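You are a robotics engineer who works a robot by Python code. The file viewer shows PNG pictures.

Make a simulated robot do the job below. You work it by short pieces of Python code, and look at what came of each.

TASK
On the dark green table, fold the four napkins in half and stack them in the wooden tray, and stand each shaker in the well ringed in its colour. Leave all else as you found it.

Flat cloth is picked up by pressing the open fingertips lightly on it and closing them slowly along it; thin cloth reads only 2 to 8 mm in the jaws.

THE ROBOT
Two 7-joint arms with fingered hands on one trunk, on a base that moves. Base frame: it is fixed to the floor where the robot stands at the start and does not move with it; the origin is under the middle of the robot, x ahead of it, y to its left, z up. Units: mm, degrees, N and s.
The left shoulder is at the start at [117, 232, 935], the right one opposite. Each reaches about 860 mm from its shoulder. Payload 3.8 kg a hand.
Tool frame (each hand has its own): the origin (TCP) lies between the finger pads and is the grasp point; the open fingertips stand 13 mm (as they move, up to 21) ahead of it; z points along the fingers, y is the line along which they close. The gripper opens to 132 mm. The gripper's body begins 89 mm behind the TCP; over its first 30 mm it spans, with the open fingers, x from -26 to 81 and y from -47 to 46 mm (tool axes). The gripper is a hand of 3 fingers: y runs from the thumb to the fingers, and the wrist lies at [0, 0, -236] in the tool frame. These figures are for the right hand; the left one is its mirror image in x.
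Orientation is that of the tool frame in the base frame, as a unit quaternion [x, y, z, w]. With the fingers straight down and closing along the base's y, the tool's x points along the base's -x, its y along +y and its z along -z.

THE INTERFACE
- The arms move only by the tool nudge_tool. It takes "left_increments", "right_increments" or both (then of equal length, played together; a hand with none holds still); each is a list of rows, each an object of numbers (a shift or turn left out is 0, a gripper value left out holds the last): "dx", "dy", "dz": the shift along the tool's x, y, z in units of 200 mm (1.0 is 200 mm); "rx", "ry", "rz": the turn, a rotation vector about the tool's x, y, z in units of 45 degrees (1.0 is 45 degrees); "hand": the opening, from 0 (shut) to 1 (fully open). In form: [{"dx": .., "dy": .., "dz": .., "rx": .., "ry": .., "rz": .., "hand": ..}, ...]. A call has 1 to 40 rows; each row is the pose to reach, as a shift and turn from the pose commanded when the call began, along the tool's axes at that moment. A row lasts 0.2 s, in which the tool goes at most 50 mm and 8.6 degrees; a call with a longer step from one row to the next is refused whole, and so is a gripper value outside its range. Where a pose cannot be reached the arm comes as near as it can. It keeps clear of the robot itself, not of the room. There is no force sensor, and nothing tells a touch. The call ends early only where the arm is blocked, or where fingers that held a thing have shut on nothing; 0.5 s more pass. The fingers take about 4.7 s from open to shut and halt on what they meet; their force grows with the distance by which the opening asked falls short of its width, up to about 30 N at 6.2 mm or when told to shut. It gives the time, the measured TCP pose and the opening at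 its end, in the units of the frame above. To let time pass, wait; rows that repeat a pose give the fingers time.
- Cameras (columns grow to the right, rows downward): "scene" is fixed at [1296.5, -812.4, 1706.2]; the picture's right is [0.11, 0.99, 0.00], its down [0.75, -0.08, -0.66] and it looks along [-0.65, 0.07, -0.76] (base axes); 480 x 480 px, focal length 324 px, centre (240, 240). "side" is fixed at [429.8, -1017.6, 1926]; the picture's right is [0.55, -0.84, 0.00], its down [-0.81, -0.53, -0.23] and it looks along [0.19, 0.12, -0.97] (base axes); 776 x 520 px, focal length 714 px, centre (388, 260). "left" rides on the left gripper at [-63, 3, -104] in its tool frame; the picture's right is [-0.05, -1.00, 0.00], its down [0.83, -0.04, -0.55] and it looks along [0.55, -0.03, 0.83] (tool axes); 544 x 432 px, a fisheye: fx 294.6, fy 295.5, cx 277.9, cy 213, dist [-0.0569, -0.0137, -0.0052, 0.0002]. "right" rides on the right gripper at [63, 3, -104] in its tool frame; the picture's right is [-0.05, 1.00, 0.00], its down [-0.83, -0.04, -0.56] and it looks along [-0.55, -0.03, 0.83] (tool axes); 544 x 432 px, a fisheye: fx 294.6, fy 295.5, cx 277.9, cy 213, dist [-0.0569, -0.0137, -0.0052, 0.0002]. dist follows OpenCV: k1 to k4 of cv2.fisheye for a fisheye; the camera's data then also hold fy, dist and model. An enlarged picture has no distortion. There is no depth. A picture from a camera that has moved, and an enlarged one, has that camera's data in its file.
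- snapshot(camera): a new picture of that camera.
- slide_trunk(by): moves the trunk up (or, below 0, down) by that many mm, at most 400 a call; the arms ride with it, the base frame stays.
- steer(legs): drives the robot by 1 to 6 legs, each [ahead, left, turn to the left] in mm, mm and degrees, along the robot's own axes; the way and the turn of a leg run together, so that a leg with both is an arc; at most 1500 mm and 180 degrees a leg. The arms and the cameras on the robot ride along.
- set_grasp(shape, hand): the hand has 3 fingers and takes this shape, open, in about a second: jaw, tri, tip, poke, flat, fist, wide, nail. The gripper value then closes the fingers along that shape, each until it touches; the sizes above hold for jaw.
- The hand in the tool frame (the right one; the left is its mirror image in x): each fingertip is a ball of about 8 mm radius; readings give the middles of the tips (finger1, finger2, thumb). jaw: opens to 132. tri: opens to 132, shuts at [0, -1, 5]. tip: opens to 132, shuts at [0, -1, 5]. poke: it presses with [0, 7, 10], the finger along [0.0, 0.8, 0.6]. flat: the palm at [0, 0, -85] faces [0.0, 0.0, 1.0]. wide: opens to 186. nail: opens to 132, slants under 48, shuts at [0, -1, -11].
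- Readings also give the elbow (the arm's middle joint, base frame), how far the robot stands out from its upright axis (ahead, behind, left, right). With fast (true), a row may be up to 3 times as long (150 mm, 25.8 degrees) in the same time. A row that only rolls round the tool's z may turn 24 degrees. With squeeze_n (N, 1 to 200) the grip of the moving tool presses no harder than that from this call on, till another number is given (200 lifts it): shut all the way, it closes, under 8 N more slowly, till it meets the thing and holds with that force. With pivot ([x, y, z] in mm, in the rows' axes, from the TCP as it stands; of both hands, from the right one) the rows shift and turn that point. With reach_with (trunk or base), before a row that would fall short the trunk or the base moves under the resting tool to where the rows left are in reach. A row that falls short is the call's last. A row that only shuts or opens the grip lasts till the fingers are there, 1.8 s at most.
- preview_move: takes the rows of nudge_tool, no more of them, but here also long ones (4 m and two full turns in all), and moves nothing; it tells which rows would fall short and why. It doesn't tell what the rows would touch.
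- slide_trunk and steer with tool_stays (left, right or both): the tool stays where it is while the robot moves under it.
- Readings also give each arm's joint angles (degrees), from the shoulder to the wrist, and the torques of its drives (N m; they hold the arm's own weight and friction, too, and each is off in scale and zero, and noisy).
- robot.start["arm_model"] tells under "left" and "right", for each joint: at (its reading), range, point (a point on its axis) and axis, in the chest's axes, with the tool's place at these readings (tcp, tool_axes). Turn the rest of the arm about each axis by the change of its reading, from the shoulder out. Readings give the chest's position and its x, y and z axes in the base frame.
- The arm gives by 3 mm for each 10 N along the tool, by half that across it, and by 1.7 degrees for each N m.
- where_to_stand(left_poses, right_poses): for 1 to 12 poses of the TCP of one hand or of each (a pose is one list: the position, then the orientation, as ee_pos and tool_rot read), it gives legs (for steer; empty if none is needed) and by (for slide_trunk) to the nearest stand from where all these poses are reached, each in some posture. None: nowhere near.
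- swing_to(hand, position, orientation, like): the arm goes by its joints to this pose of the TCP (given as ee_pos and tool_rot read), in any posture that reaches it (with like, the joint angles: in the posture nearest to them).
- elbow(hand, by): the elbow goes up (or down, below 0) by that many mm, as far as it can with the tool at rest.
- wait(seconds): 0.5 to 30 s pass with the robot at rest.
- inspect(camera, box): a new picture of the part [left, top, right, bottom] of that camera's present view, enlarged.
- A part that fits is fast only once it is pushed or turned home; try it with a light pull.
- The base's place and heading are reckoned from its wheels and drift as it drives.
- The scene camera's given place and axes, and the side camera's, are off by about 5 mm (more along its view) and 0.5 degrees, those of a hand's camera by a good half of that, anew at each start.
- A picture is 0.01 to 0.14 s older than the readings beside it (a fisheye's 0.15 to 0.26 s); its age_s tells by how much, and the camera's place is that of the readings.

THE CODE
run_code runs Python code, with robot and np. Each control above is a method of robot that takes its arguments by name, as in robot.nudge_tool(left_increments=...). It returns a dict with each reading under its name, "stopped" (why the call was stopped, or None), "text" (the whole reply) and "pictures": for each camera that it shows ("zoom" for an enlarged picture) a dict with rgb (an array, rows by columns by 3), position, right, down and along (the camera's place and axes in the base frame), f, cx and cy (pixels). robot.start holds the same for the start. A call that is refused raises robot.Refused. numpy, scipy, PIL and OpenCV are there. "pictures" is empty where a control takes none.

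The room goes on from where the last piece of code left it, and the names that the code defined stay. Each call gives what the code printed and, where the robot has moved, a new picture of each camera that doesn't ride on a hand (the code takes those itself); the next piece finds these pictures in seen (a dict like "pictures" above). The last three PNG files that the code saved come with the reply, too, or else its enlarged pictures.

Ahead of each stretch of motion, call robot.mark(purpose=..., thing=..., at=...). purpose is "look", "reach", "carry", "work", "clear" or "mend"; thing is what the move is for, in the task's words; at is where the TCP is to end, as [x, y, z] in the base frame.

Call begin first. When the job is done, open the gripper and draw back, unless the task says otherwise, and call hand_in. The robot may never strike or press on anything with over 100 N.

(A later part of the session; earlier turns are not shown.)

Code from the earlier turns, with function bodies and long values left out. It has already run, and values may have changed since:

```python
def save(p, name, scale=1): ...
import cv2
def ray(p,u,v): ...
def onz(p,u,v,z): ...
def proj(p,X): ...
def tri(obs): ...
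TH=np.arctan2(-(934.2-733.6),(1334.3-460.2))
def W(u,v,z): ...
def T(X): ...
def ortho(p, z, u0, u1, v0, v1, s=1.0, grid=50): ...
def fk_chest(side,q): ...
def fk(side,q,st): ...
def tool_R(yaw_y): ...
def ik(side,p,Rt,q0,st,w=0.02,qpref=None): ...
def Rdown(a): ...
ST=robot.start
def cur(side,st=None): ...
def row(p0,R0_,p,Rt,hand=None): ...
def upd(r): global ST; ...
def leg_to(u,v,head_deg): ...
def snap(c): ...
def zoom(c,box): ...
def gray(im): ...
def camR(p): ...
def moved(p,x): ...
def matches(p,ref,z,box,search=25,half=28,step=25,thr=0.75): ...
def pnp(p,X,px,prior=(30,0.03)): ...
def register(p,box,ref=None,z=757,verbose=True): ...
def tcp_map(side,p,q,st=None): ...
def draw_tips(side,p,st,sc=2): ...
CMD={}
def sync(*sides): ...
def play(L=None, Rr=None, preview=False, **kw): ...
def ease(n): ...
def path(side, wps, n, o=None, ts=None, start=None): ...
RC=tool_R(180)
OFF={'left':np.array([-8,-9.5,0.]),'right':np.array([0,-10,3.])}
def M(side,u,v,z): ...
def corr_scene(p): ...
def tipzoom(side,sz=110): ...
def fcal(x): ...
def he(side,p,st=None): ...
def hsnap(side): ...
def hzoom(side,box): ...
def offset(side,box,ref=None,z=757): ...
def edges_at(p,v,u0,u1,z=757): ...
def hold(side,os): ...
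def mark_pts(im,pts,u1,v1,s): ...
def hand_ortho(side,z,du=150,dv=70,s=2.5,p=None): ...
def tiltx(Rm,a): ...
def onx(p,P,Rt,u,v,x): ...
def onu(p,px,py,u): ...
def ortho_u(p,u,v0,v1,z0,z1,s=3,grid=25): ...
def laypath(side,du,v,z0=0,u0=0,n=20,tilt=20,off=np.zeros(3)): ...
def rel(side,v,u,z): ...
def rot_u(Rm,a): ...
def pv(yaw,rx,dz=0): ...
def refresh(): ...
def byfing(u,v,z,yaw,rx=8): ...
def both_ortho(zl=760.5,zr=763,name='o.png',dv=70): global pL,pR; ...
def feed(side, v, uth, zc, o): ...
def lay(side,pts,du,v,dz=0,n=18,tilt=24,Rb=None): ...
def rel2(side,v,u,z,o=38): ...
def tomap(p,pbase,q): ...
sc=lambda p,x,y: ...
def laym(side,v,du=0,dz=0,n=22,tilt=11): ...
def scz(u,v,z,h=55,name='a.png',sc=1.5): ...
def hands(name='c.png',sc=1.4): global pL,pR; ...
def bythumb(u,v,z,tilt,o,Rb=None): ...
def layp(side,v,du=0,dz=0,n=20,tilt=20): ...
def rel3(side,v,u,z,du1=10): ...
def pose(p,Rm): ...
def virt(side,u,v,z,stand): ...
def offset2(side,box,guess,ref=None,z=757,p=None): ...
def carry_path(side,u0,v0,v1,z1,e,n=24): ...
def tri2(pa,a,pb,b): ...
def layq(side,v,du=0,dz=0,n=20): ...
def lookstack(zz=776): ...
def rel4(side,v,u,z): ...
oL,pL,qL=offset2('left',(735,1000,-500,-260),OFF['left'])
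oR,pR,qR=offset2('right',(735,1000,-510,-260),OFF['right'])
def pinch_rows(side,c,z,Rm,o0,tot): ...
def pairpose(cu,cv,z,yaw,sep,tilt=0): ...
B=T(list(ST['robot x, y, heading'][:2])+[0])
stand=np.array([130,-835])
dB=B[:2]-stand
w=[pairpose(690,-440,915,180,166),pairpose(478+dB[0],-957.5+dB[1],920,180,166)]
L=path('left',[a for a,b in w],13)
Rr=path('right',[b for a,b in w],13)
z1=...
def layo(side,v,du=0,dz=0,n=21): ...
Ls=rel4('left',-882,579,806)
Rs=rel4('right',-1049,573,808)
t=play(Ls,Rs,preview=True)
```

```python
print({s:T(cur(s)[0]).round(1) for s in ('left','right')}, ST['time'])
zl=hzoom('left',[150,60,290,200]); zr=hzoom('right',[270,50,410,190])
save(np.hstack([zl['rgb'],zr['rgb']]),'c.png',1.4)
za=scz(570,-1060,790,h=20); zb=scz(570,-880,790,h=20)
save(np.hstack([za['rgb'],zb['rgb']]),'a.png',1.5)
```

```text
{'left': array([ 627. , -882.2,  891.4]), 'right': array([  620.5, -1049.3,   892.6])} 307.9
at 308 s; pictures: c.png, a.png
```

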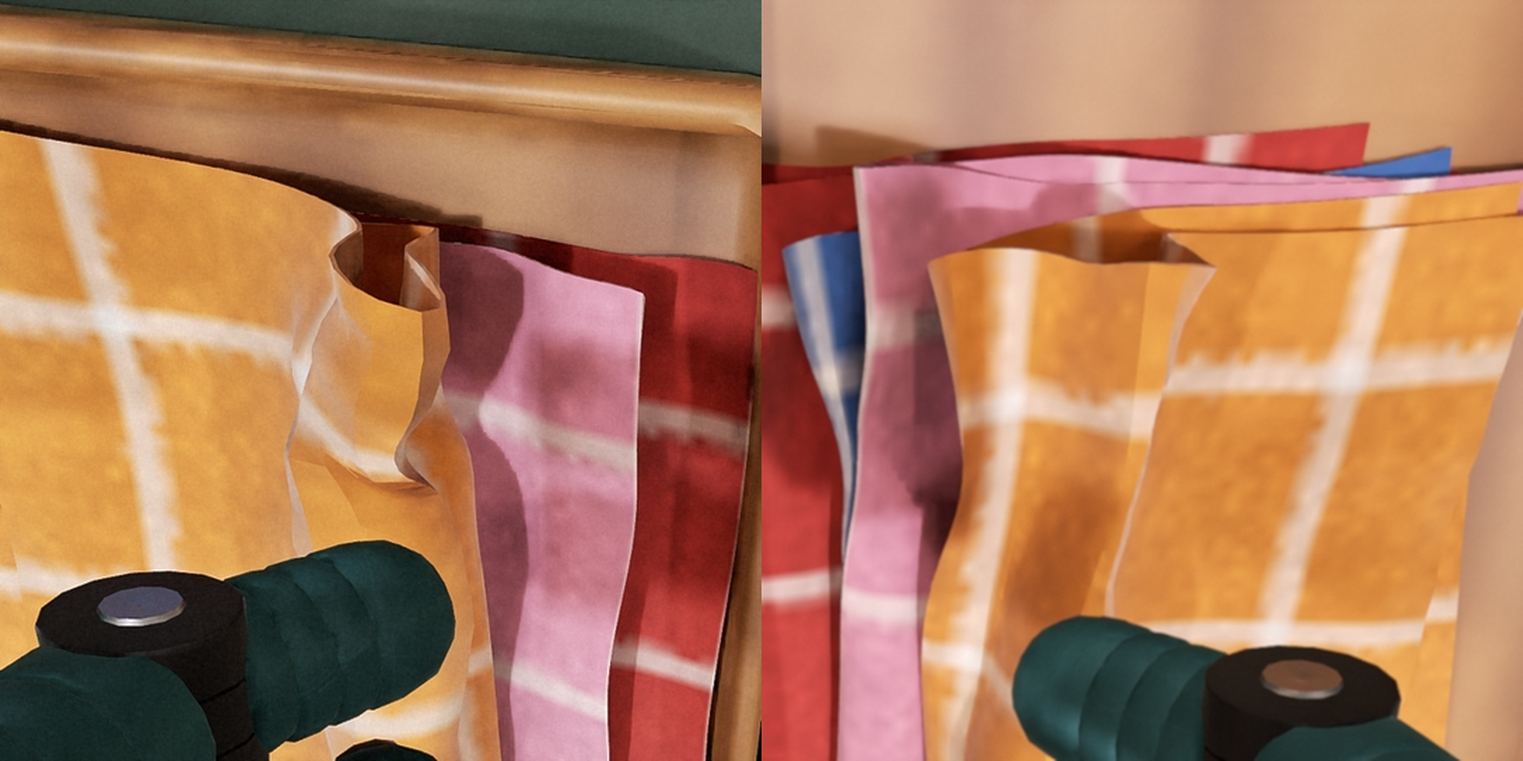

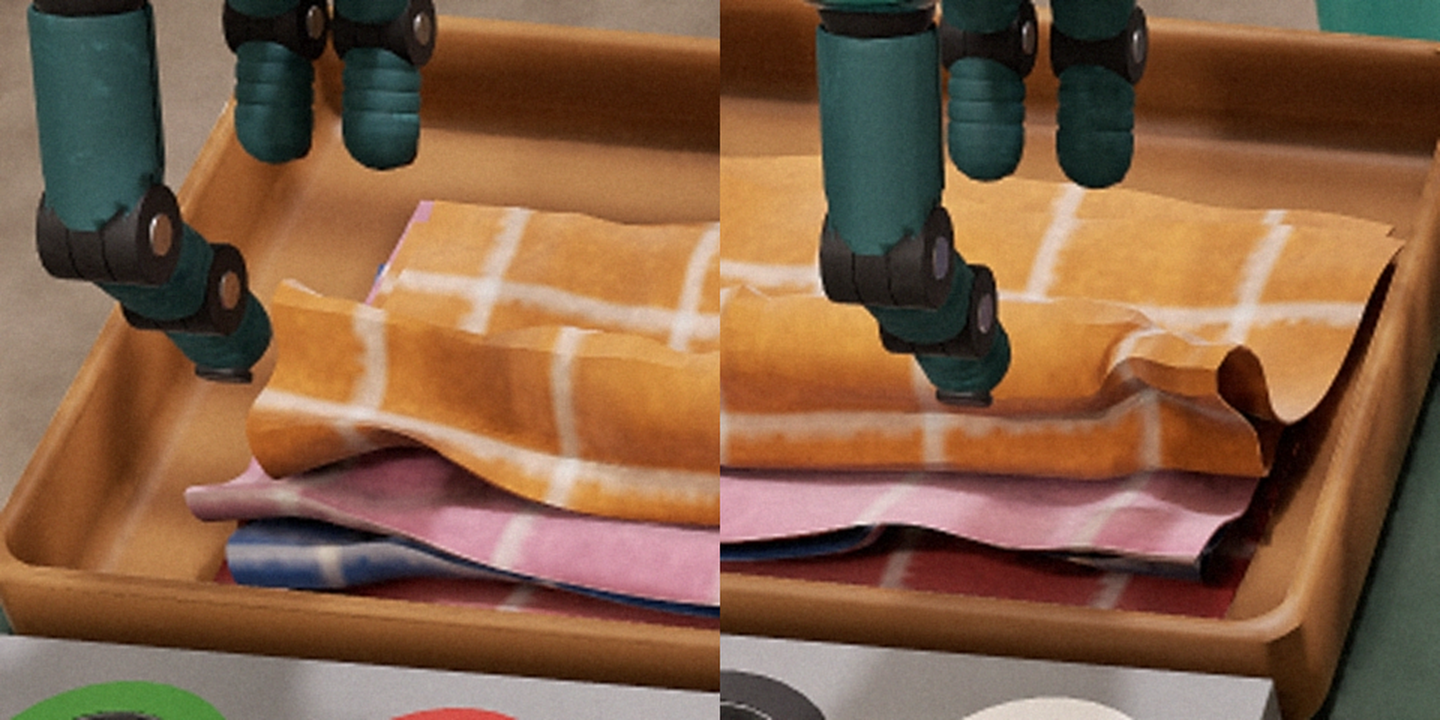

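```python
Ri=tiltx(RC,1.0)
def iron(side,v,z):
    s=path(side,[(W(570,v,868),RC),(W(536,v,825),RC),(W(534,v,z),Ri)],12,o=15)
    n=11
    s+=[(W(534+29*(i+1)/n,v,z),Ri,72) for i in range(n)]
    s+=[(W(563.3,v,z-1),Ri,72)]
    s+=path(side,[(W(564,v,z+25),Ri),(W(575,v,z+85),RC)],8,o=72,start=(s[-1][0],Ri))
    return s
Ls=iron('left',-895,788.5); Rs=iron('right',-1048,790.5)
t=play(Ls,Rs,preview=True); print(t[:200])
if t.startswith('every'):
    robot.mark(purpose='work',thing='orange napkin',at=[float(x) for x in W(563,-970,790)])
    r=play(Ls,Rs); lookstack(778)
```

```text
every row is in reach
left fingertips at the last pose, as now bent (base frame): [[334.0, -983.0, 869.0], [328.0, -1006.0, 869.0], [390.0, -1008.0, 870.0]]
right fingertips at the last pose, as now b
left at [ 574.6 -895.2  874.2] err [-0.4 -0.2  0.7] 0.2 deg grip 71.4 tips [[-11.5, 43.8, 4.4], [11.4, 44.0, 4.4], [0.3, -45.2, 3.9]] q [149.9, 36.5, -76.7, 91.7, -65.5, 95.4, 89.6]
right at [  575.1 -1048.1   875.7] err [ 0.1 -0.1  0.2] 0.3 deg grip 71.8 tips [[12.2, 44.4, 4.8], [-11.1, 44.4, 6.1], [-0.3, -45.0, 4.1]] q [136.5, 85.6, -67.0, 117.9, 116.6, -103.7, -112.4]
at 315 s; pictures: scene, side, a.png, c.png, o.png
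```

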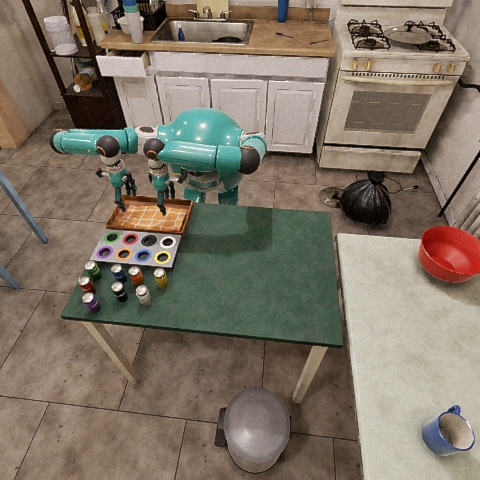

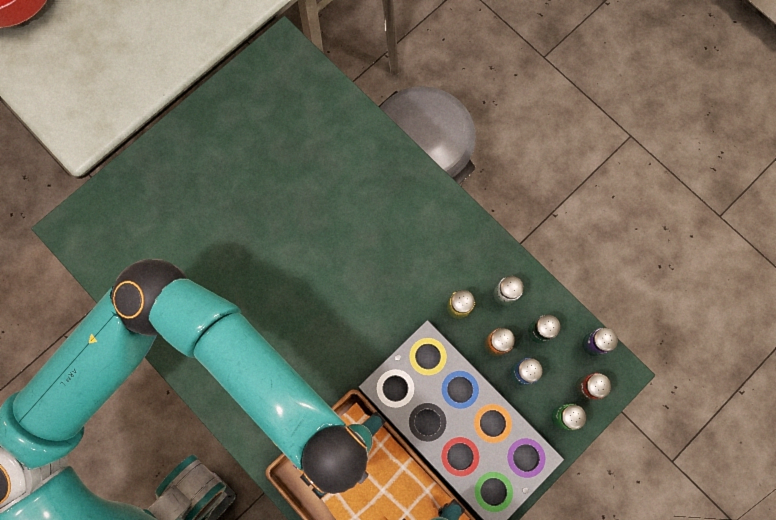

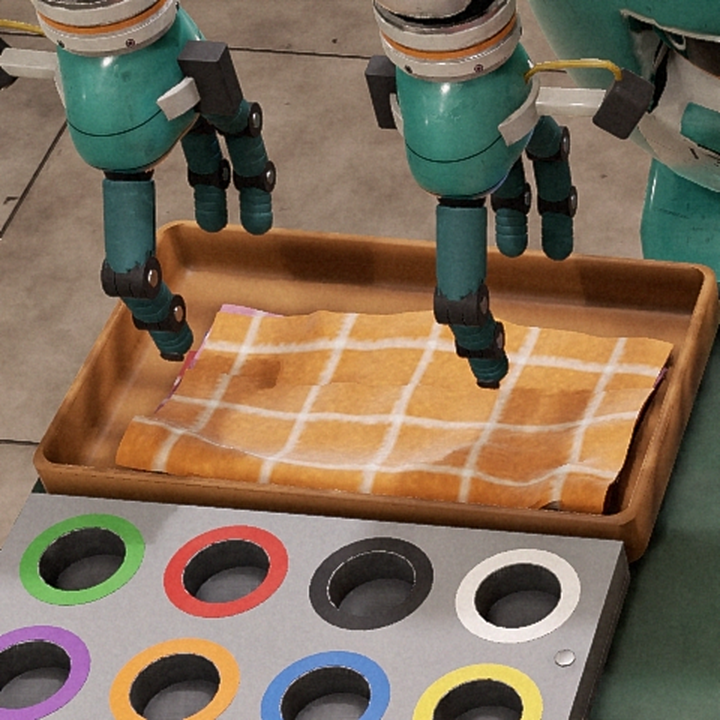

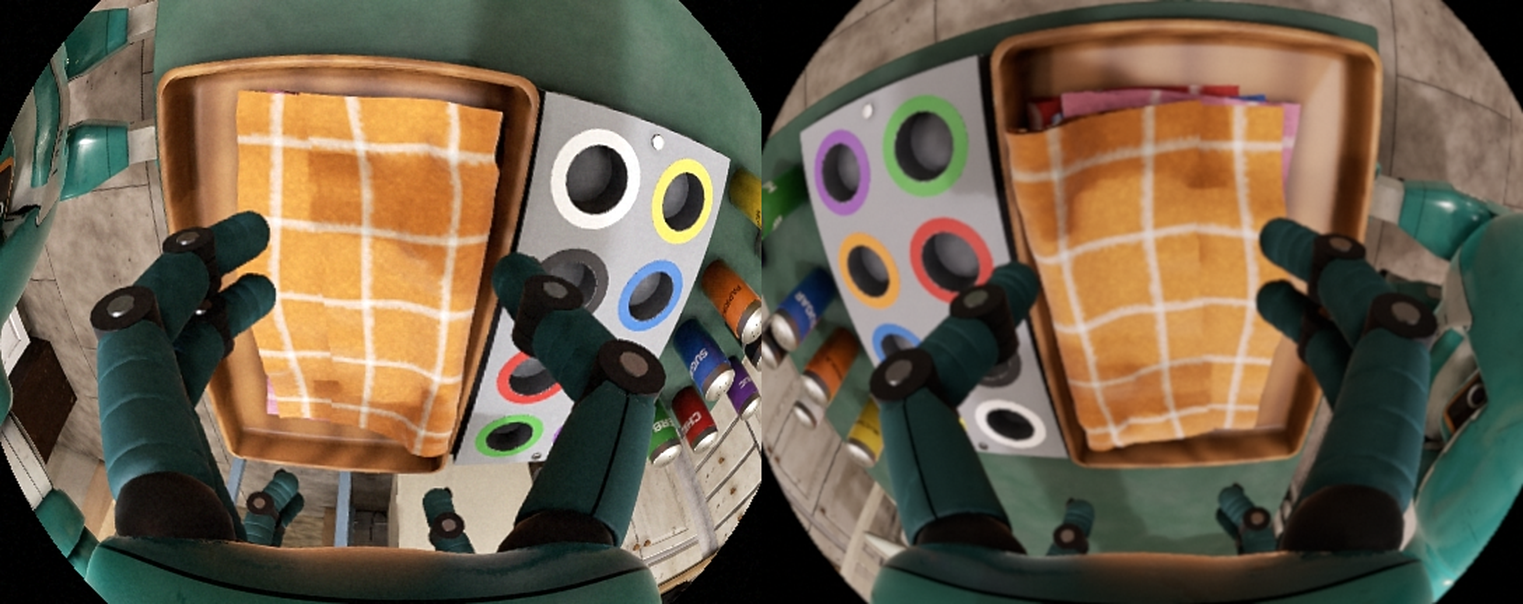

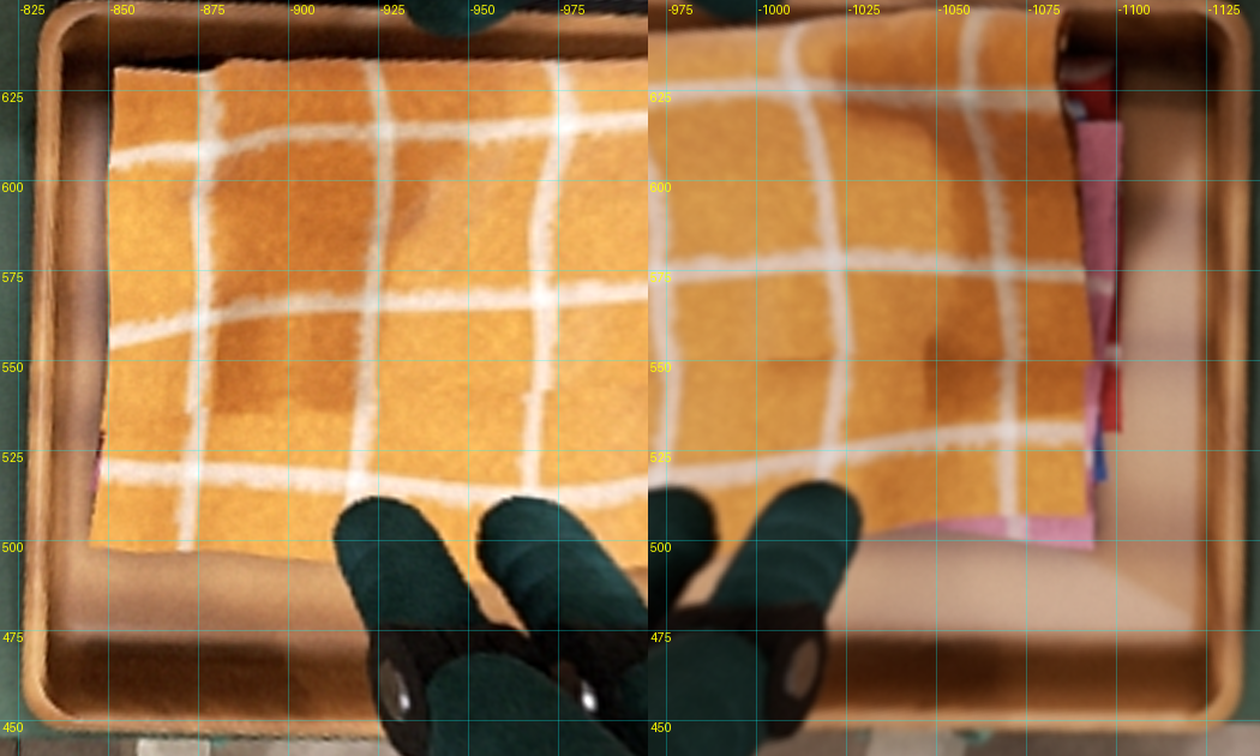

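```python
oL,pL,qL=offset2('left',(680,790,-1090,-840),(-4,-17,5),z=782); oR,pR,qR=offset2('right',(680,790,-1090,-840),(0,-11,6),z=782)
zs=corr_scene(z1) if False else None
za=scz(560,-975,780,h=46); zs=corr_scene(za)
ims=[]
for z in (766,):
    ims=[ortho(qL,z,480,660,-1110,-820,3,25),ortho(qR,z,480,660,-1110,-820,3,25),ortho(zs,z,480,660,-1110,-820,3,25)]
save(np.vstack(ims[:2]),'o.png',1.0); save(ims[2],'a.png',1.0)
```

```text
n 27 med err 0.36 shift [-0.2 -0.2 -0.8] rot [-0.76, -0.36, 0.74]
left tcp in map [ 579.9 -879.8  869.3] OFF [ -5.3 -15.4   4.9] tips [[535.9, -868.9, 864.3], [536.0, -891.8, 864.6], [625.1, -879.5, 865.8]]
n 27 med err 0.33 shift [-0.6  2.9  2.7] rot [-0.97, -0.04, -0.16]
right tcp in map [  574.8 -1036.    871.3] OFF [  0.3 -12.1   4.4] tips [[530.4, -1048.3, 866.7], [530.4, -1025.0, 865.1], [619.8, -1035.7, 867.0]]
at 315 s; pictures: o.png, a.png
```

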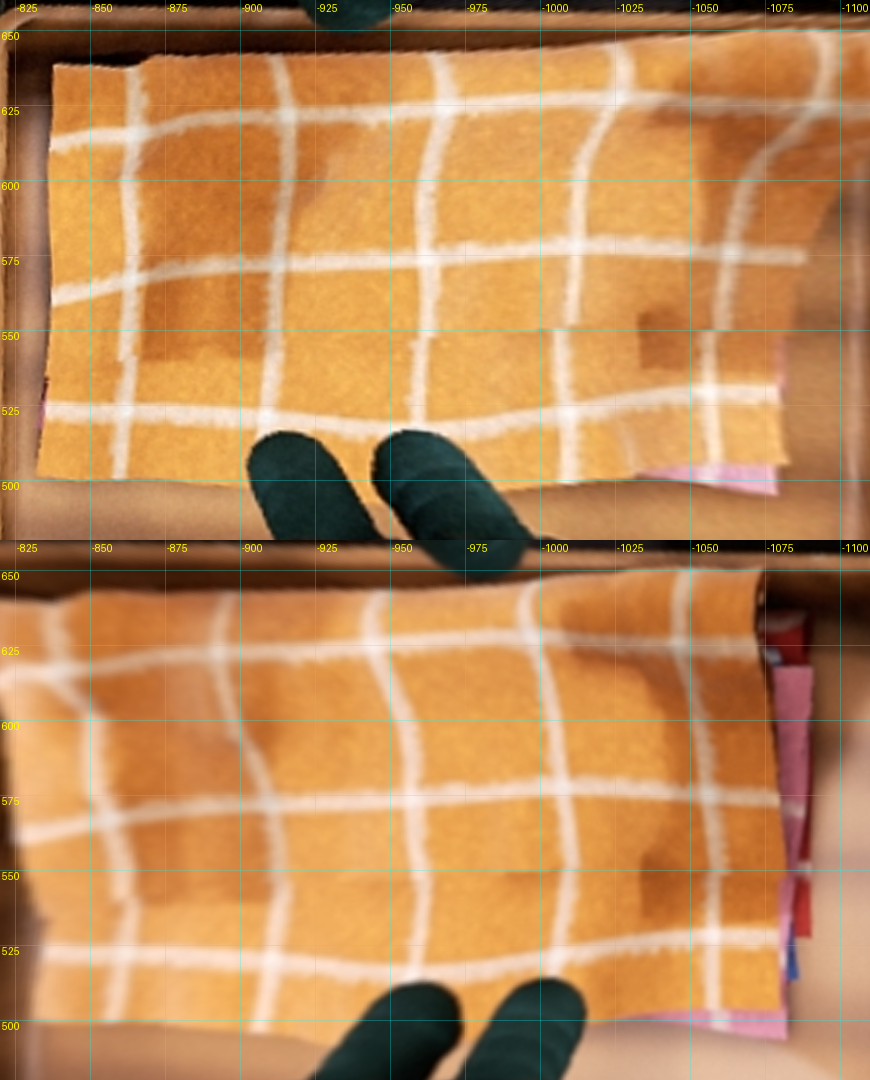

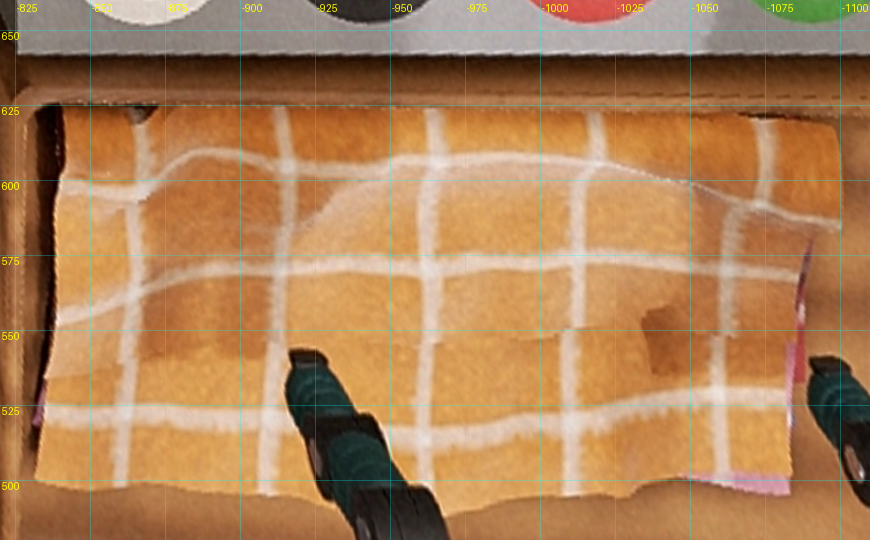

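```python
OFF['left']=oL;OFF['right']=np.array([0,-11.5,5.6])
FT=np.array([0,44.2,4.9])
def fm(side,u,v,zb,rx=15,yaw=180):
    t=np.array([u,v,zb+8])+OFF[side]; return byfing(*t,yaw,rx)
def stroke(side,v):
    s=path(side,[fm(side,590,v,815,12),fm(side,601,v,785),fm(side,600,v,767.3)],10,o=72,ts=[0,.55,.82,1])
    s+=path(side,[fm(side,582,v,766.8)],5,o=72,start=s[-1][:2])
    return s
Ls=stroke('left',-885); Rs=stroke('right',-1035)
t=play(Ls,Rs,preview=True); print(t[:500])
def stackmap(z=767):
    global pL,pR
    pL=hsnap('left');pR=hsnap('right'); out=[]
    for s,p in (('left',pL),('right',pR)):
        q=dict(p); q['position']=p['position']-W(*OFF[s]); out.append(ortho(q,z,470,660,-960 if s=='left' else -1110,-815 if s=='left' else -965,4,25))
    save(np.hstack(out),'o.png',1.1); scz(560,-975,790,h=46)
if t.startswith('every'):
    robot.mark(purpose='work',thing='orange napkin',at=[float(x) for x in Ls[-1][0]])
    r=play(Ls,Rs); stackmap()
```

```text
every row is in reach
left fingertips at the last pose, as now bent (base frame): [[364.0, -995.0, 780.0], [358.0, -1019.0, 780.0], [445.0, -1026.0, 804.0]]
right fingertips at the last pose, as now bent (base frame): [[331.0, -1162.0, 781.0], [336.0, -1139.0, 780.0], [417.0, -1169.0, 805.0]]
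left at [ 618.3 -900.8  796.1] err [ 0.1 -0.4  0.2] 0.1 deg grip 71.4 tips [[-11.5, 43.8, 4.4], [11.4, 44.0, 4.4], [0.3, -45.2, 3.9]] q [146.6, 35.6, -85.1, 100.7, -84.7, 84.8, 96.3]
right at [  623.4 -1046.6   797. ] err [-0.  -0.1  0.4] 0.2 deg grip 71.8 tips [[12.2, 44.4, 4.8], [-11.1, 44.4, 6.1], [-0.3, -45.0, 4.1]] q [127.9, 88.3, -71.7, 128.3, 94.0, -87.2, -109.7]
at 318 s; pictures: scene, side, o.png, a.png
```

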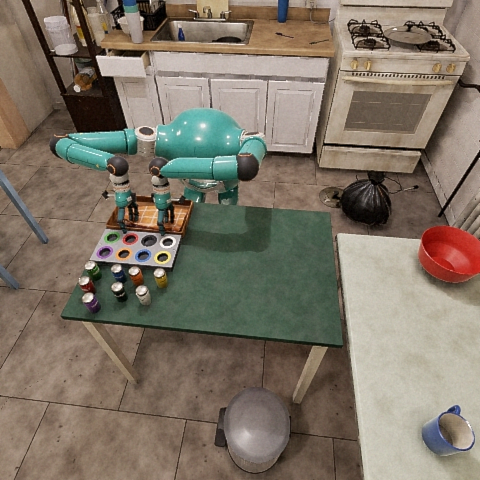

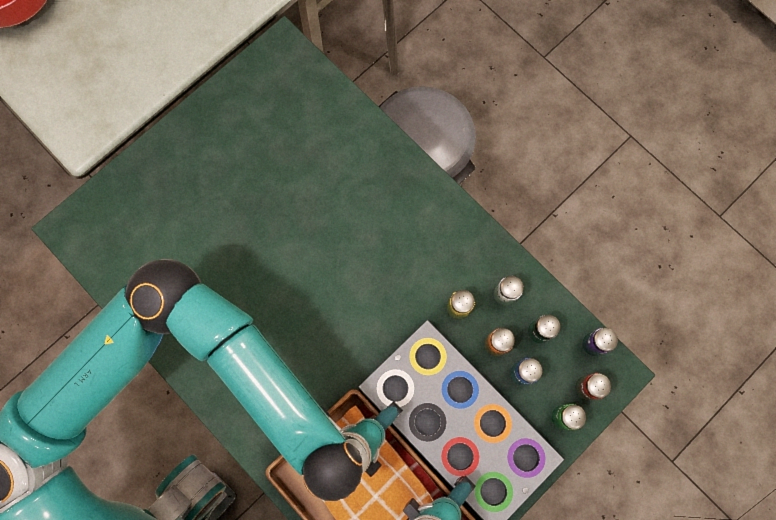

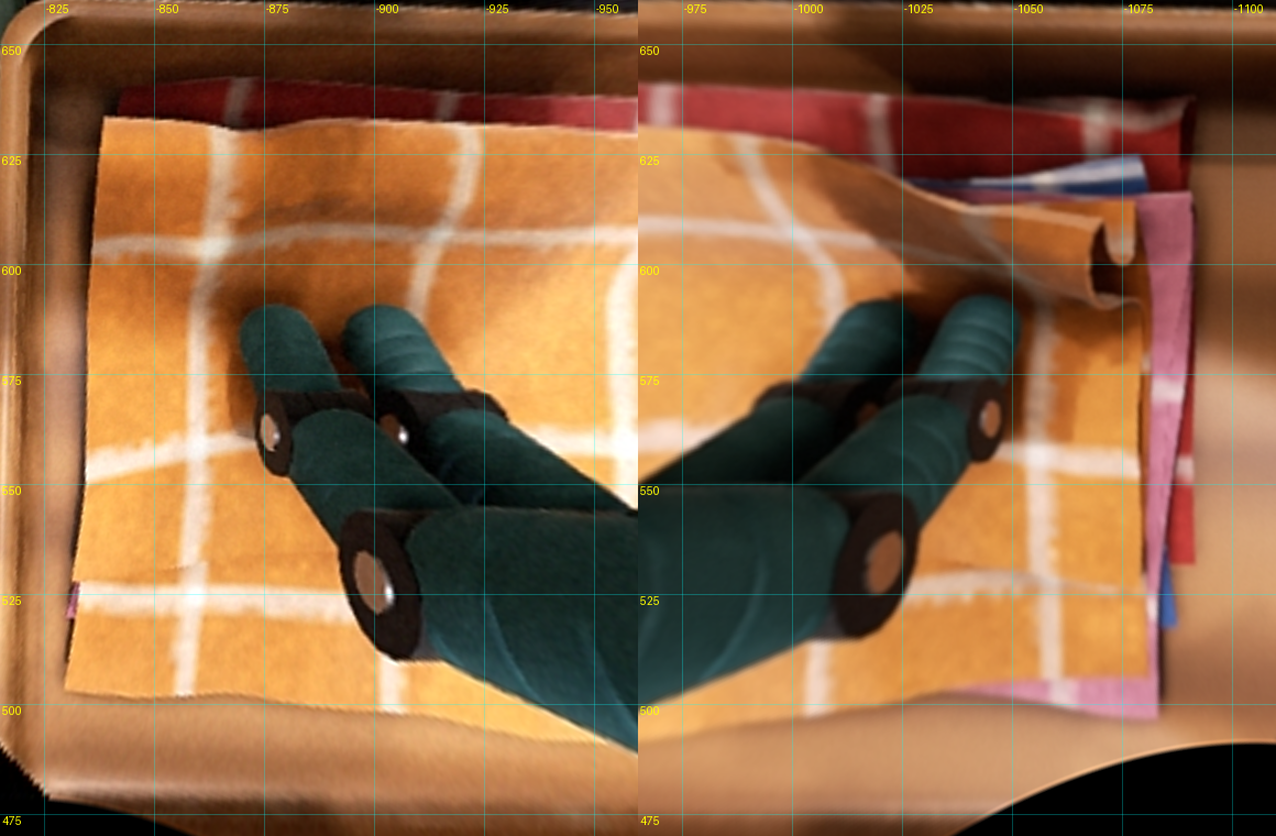

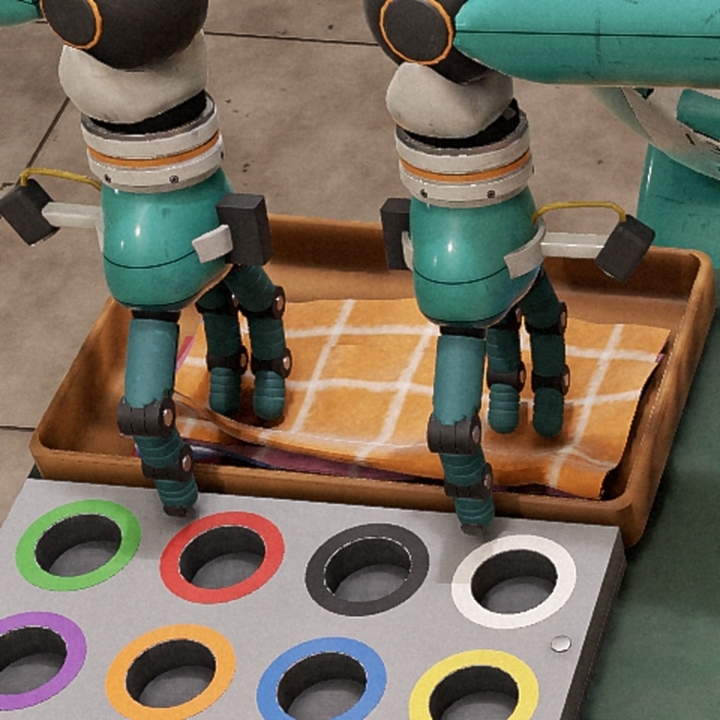

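```python
def stroke2(side,v,u,zb):
    s=path(side,[fm(side,(582+u)/2,v,zb,17),fm(side,u,v,zb,19)],6,o=72)
    s+=path(side,[fm(side,u-1,v,785,17),fm(side,u-3,v,812,10)],6,o=72,start=s[-1][:2])
    return s
Ls=stroke2('left',-885,563,765.5); Rs=stroke2('right',-1035,570,766.5)
t=play(Ls,Rs,preview=True); print(t[:100])
if t.startswith('every'):
    r=play(Ls,Rs); stackmap()
```

```text
every row is in reach
left fingertips at the last pose, as now bent (base frame): [[342.0, -990.0, 8
left at [ 597.3 -900.7  838.1] err [-0.1 -0.3  0.7] 0.2 deg grip 71.4 tips [[-11.5, 43.8, 4.4], [11.4, 44.0, 4.4], [0.3, -45.2, 3.9]] q [149.7, 36.0, -81.4, 97.6, -75.9, 89.3, 93.5]
right at [  609.1 -1047.1   838.4] err [-0.5 -0.6  0.3] 0.2 deg grip 71.8 tips [[12.2, 44.4, 4.8], [-11.1, 44.4, 6.1], [-0.3, -45.0, 4.1]] q [132.1, 87.2, -68.4, 123.6, 103.6, -94.7, -112.0]
at 321 s; pictures: scene, side, o.png, a.png
```

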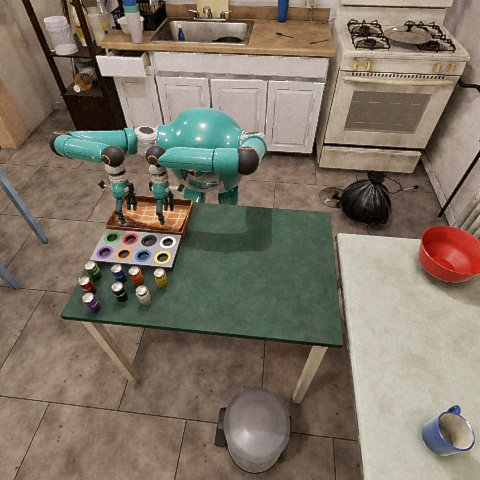

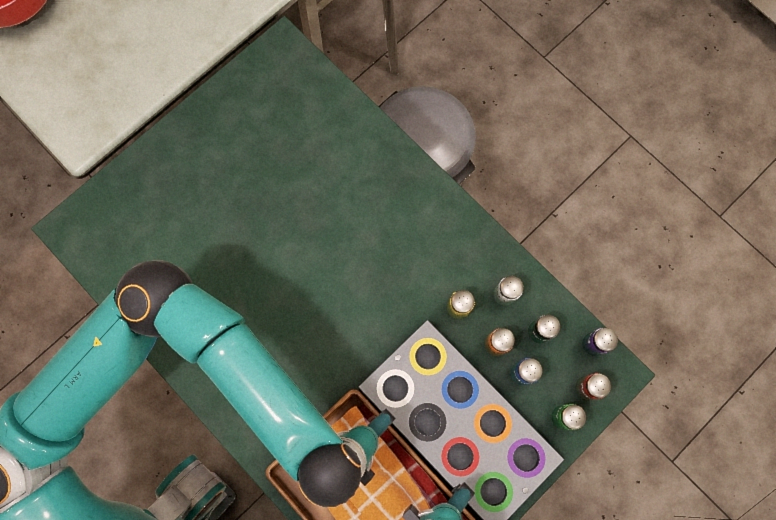

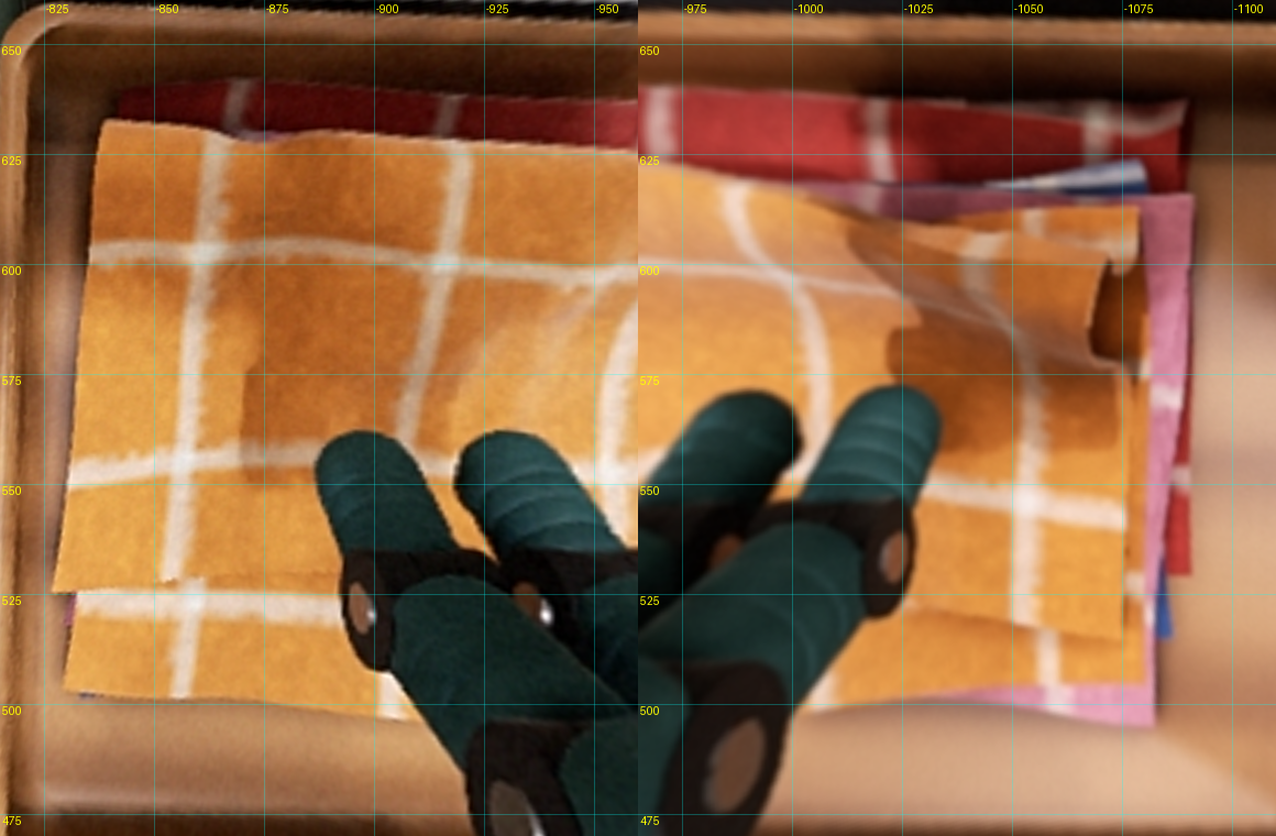

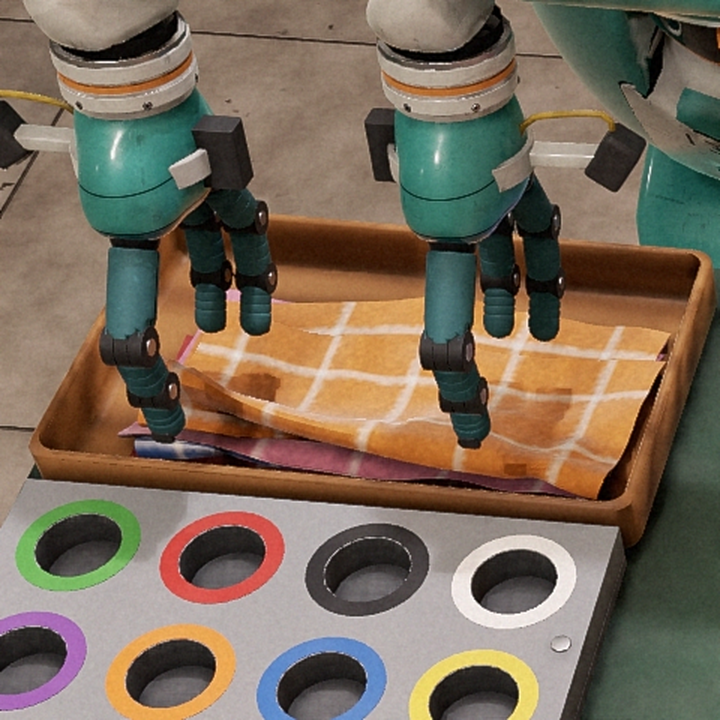

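```python
Ls=path('left',[fm('left',600,-895,808,12),fm('left',611,-898,785),fm('left',610,-898,765)],9,o=72,ts=[0,.5,.78,1])
Ls+=path('left',[fm('left',593,-898,763.5)],6,o=72,start=Ls[-1][:2])
Ls+=path('left',[fm('left',592,-898,785),fm('left',592,-898,820,10)],6,o=72,start=Ls[-1][:2])
Rs=path('right',[fm('right',582,-1048,812,12),fm('right',590,-1052,795),fm('right',595,-1052,775)],9,o=72,ts=[0,.45,.75,1])
Rs+=path('right',[fm('right',596,-1052,763.5)],4,o=72,start=Rs[-1][:2]); Rs+=[Rs[-1]]*2
Rs+=path('right',[fm('right',596,-1052,785),fm('right',596,-1052,820,10)],6,o=72,start=Rs[-1][:2])
t=play(Ls,Rs,preview=True); print(t[:100])
if t.startswith('every'):
    robot.mark(purpose='work',thing='orange napkin',at=[float(x) for x in Ls[14][0]])
    r=play(Ls,Rs); stackmap(); hands()
```

```text
every row is in reach
left fingertips at the last pose, as now bent (base frame): [[371.0, -1010.0, 
left at [ 628.9 -913.7  845.8] err [-0.5 -0.3  0.4] 0.1 deg grip 71.4 tips [[-11.5, 43.8, 4.4], [11.4, 44.0, 4.4], [0.3, -45.2, 3.9]] q [149.4, 33.2, -81.8, 88.4, -76.4, 90.3, 87.1]
right at [  637.9 -1063.6   846.6] err [-0.8 -0.1  0.5] 0.2 deg grip 72.2 tips [[12.2, 44.4, 4.8], [-11.1, 44.4, 6.1], [-0.3, -45.0, 4.1]] q [132.3, 86.9, -69.6, 116.8, 102.8, -95.5, -118.4]
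at 326 s; pictures: scene, side, o.png, a.png, c.png
```

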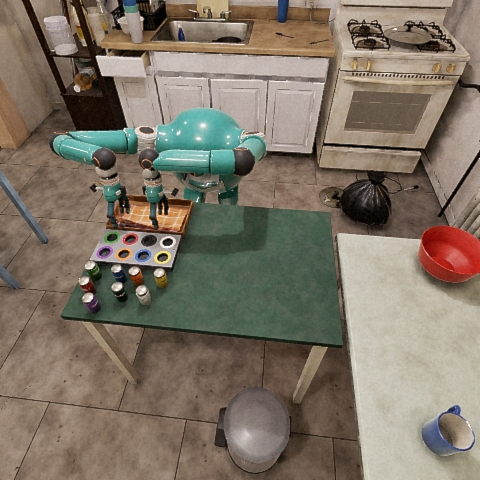

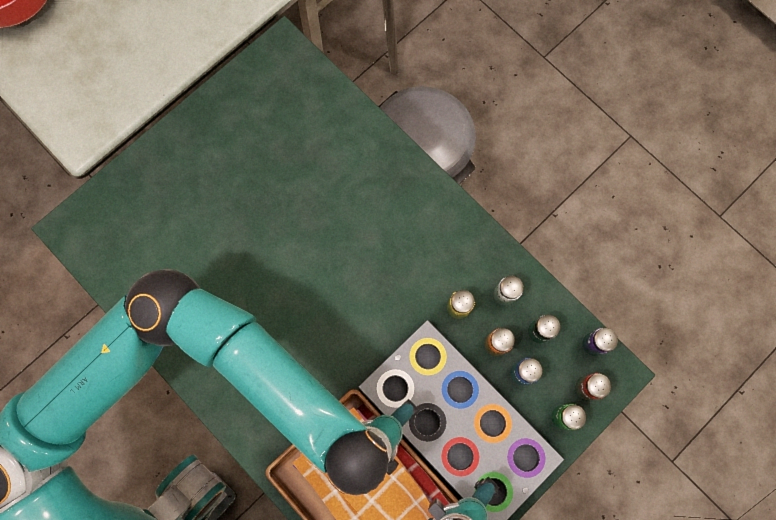

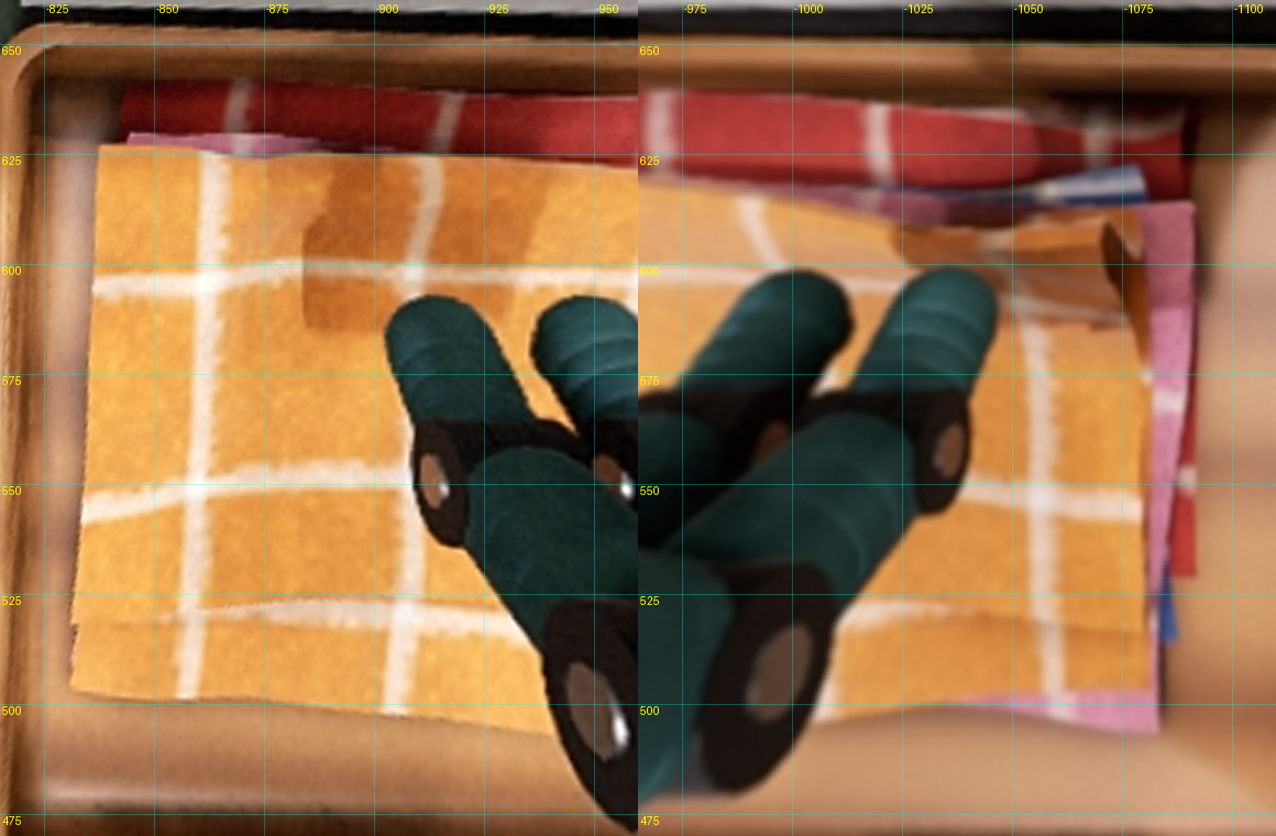

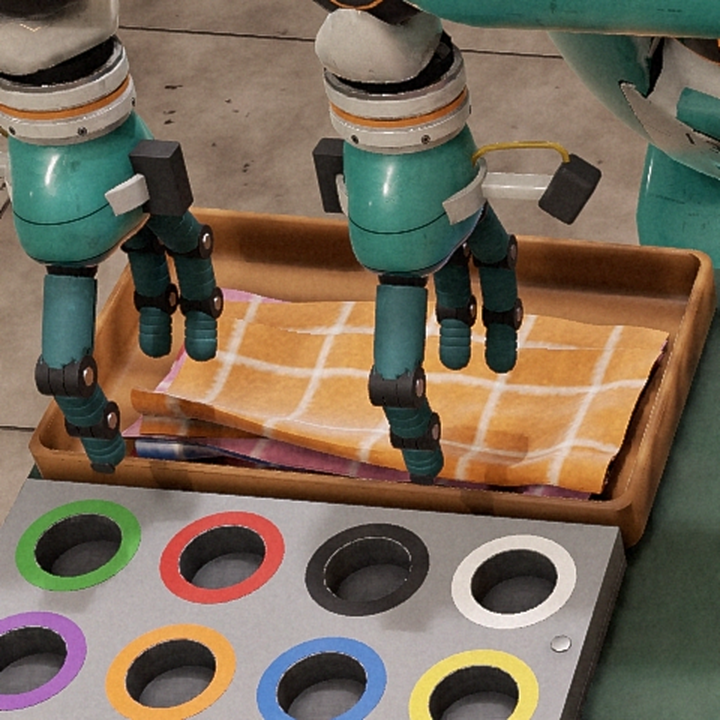

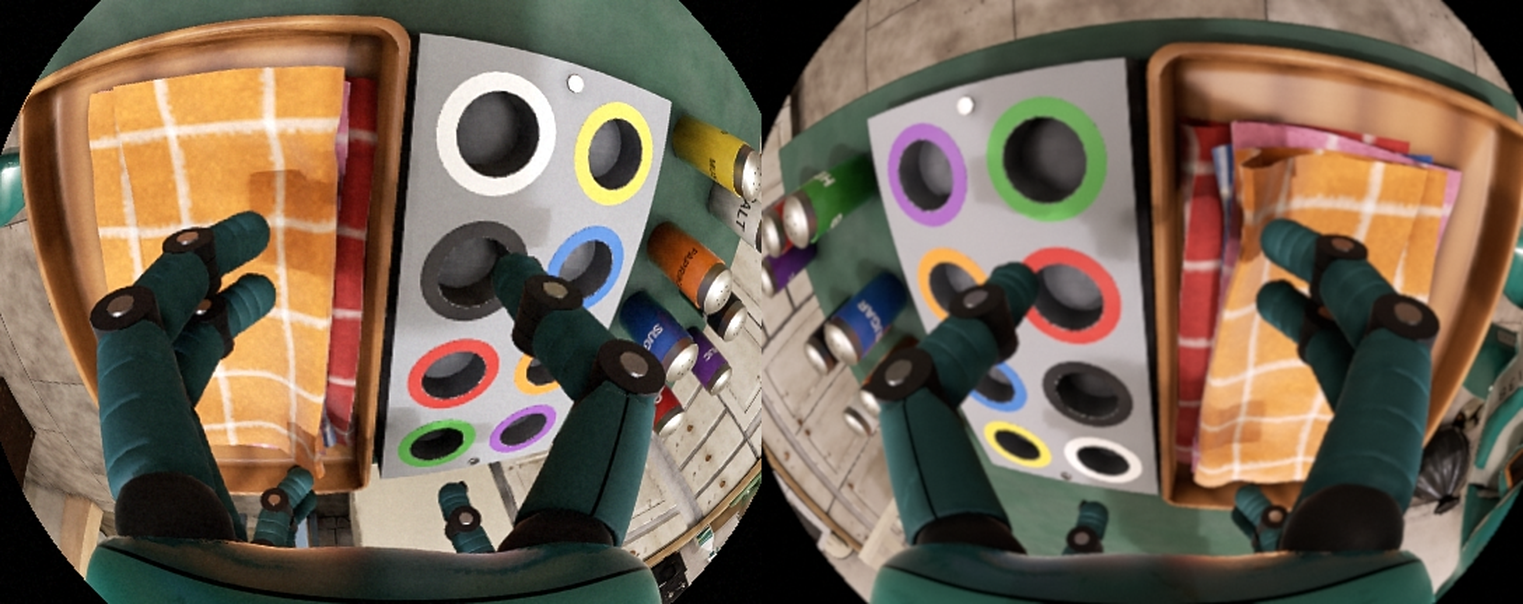

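```python
za=scz(600,-1060,785,h=16); zs=corr_scene(za); zr=hzoom('right',[290,60,400,170]); zr['position']=zr['position']-W(*OFF['right'])
save(np.hstack([cv2.resize(za['rgb'],(720,720),interpolation=cv2.INTER_CUBIC),cv2.resize(zr['rgb'],(720,720),interpolation=cv2.INTER_CUBIC)]),'a.png',1)
print(za['rgb'].shape,zr['rgb'].shape)
zl=hzoom('left',[170,270,280,380]); save(zl,'b.png',1.3)
```

```text
(480, 480, 3) (544, 544, 3)
at 326 s; pictures: a.png, b.png
```

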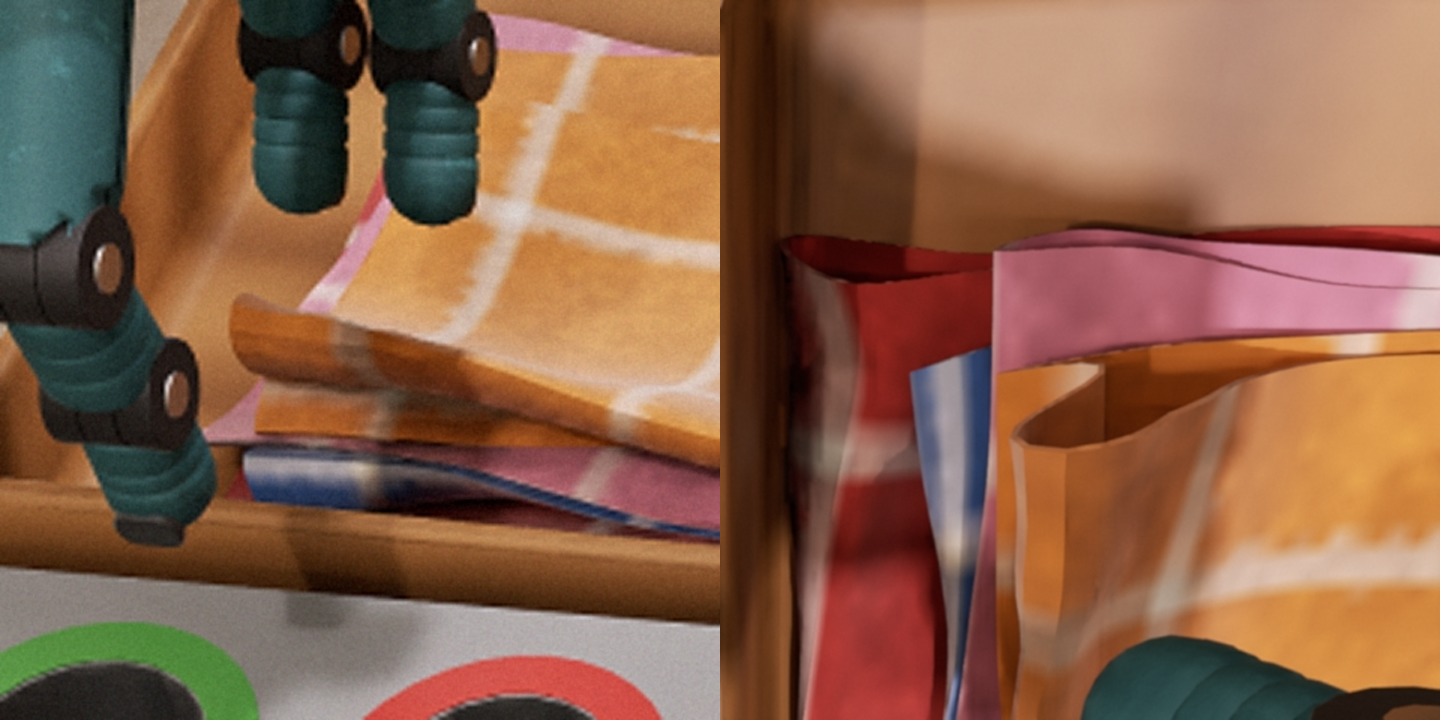

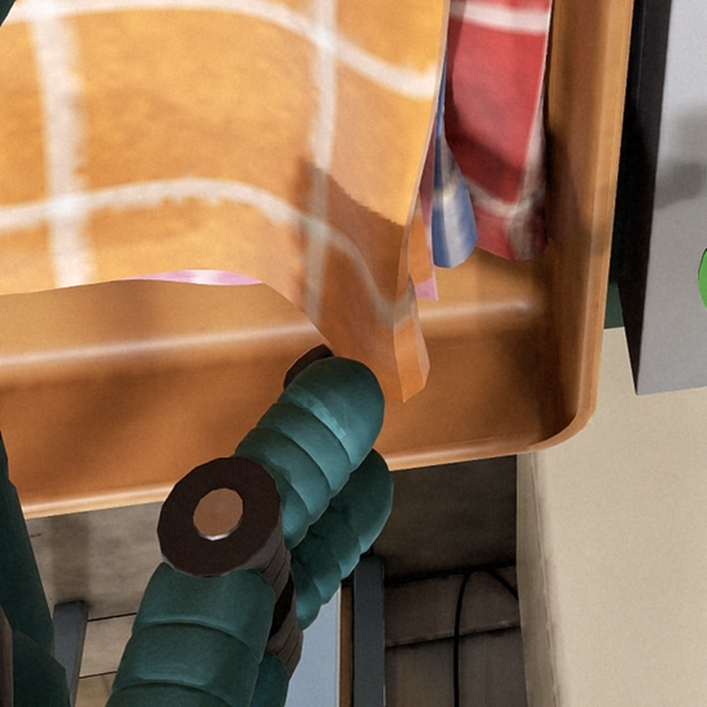

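```python
k=544/720
print('orange upper lobe',tri2(zs,(240/1.5,296/1.5),zr,((1062-720)*k,448*k)))
print('orange lower lobe',tri2(zs,(257/1.5,430/1.5),zr,((1000-720)*k,373*k)))
print('pink',tri2(zs,(207/1.5,438/1.5),zr,((995-720)*k,252*k)))
print('blue',tri2(zs,(245/1.5,465/1.5),zr,((912-720)*k,372*k)))
```

```text
orange upper lobe (array([  606.8, -1079.3,   802.5]), np.float64(1.1))
orange lower lobe (array([  613. , -1080.7,   775.9]), np.float64(1.3))
pink (array([  613.6, -1091.5,   772.7]), np.float64(0.4))
blue (array([  621.8, -1080.4,   775.6]), np.float64(0.1))
at 326 s; pictures: none, as the robot has not moved
```

```python
Rs=path('right',[fm('right',597,-1062,808,12),fm('right',604,-1064,792),fm('right',610,-1064,772),fm('right',610,-1064,760)],9,o=72,ts=[0,.25,.5,.8,1]); Rs+=[Rs[-1]]*2
Rs+=path('right',[fm('right',610,-1064,790),fm('right',605,-1064,850,4)],8,o=60,start=Rs[-1][:2])
Ls=hold('left',[72]*11)+path('left',[(W(640,-905,885),RC)],8,o=60)
robot.mark(purpose='work',thing='orange napkin',at=[float(x) for x in Rs[9][0]])
r=play(Ls,Rs); stackmap()
S=corr_scene(snap('scene'))
for px in [(45,243),(17,288),(0,300),(0,400),(0,479),(135,380),(296,401),(100,135),(125,135),(0,150),(30,140)]:
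    print(px,T(onz(S,*px,0)).round())
save(ortho(S,0,-600,1500,-2500,-700,0.45,200),'b.png',1)
```

```text
left at [ 640.  -905.2  885.4] err [-0.  -0.2  0.4] 0.2 deg grip 59.7 tips [[-12.2, 38.2, 5.1], [12.2, 38.2, 4.7], [-0.6, -39.1, 4.4]] q [149.9, 31.7, -78.6, 73.9, -67.8, 98.7, 76.5]
right at [  648.4 -1076.1   871.2] err [-0.3 -0.6 -0.4] 0.3 deg grip 60.1 tips [[11.5, 38.0, 5.1], [-11.5, 37.9, 4.7], [-0.3, -38.5, 3.8]] q [134.6, 84.0, -69.7, 106.3, 107.4, -102.4, -124.5]
(45, 243) [  152. -2024.     0.]
(17, 288) [  521. -2010.     0.]
(0, 300) [  613. -2064.    -0.]
(0, 400) [ 1139. -1727.     0.]
(0, 479) [ 1433. -1539.     0.]
(135, 380) [  973. -1099.     0.]
(296, 401) [ 981. -287.    0.]
(100, 135) [-1232. -2197.     0.]
(125, 135) [-1257. -1952.     0.]
(0, 150) [ -886. -3024.     0.]
(30, 140) [-1076. -2836.     0.]
at 330 s; pictures: scene, side, o.png, a.png, b.png
```

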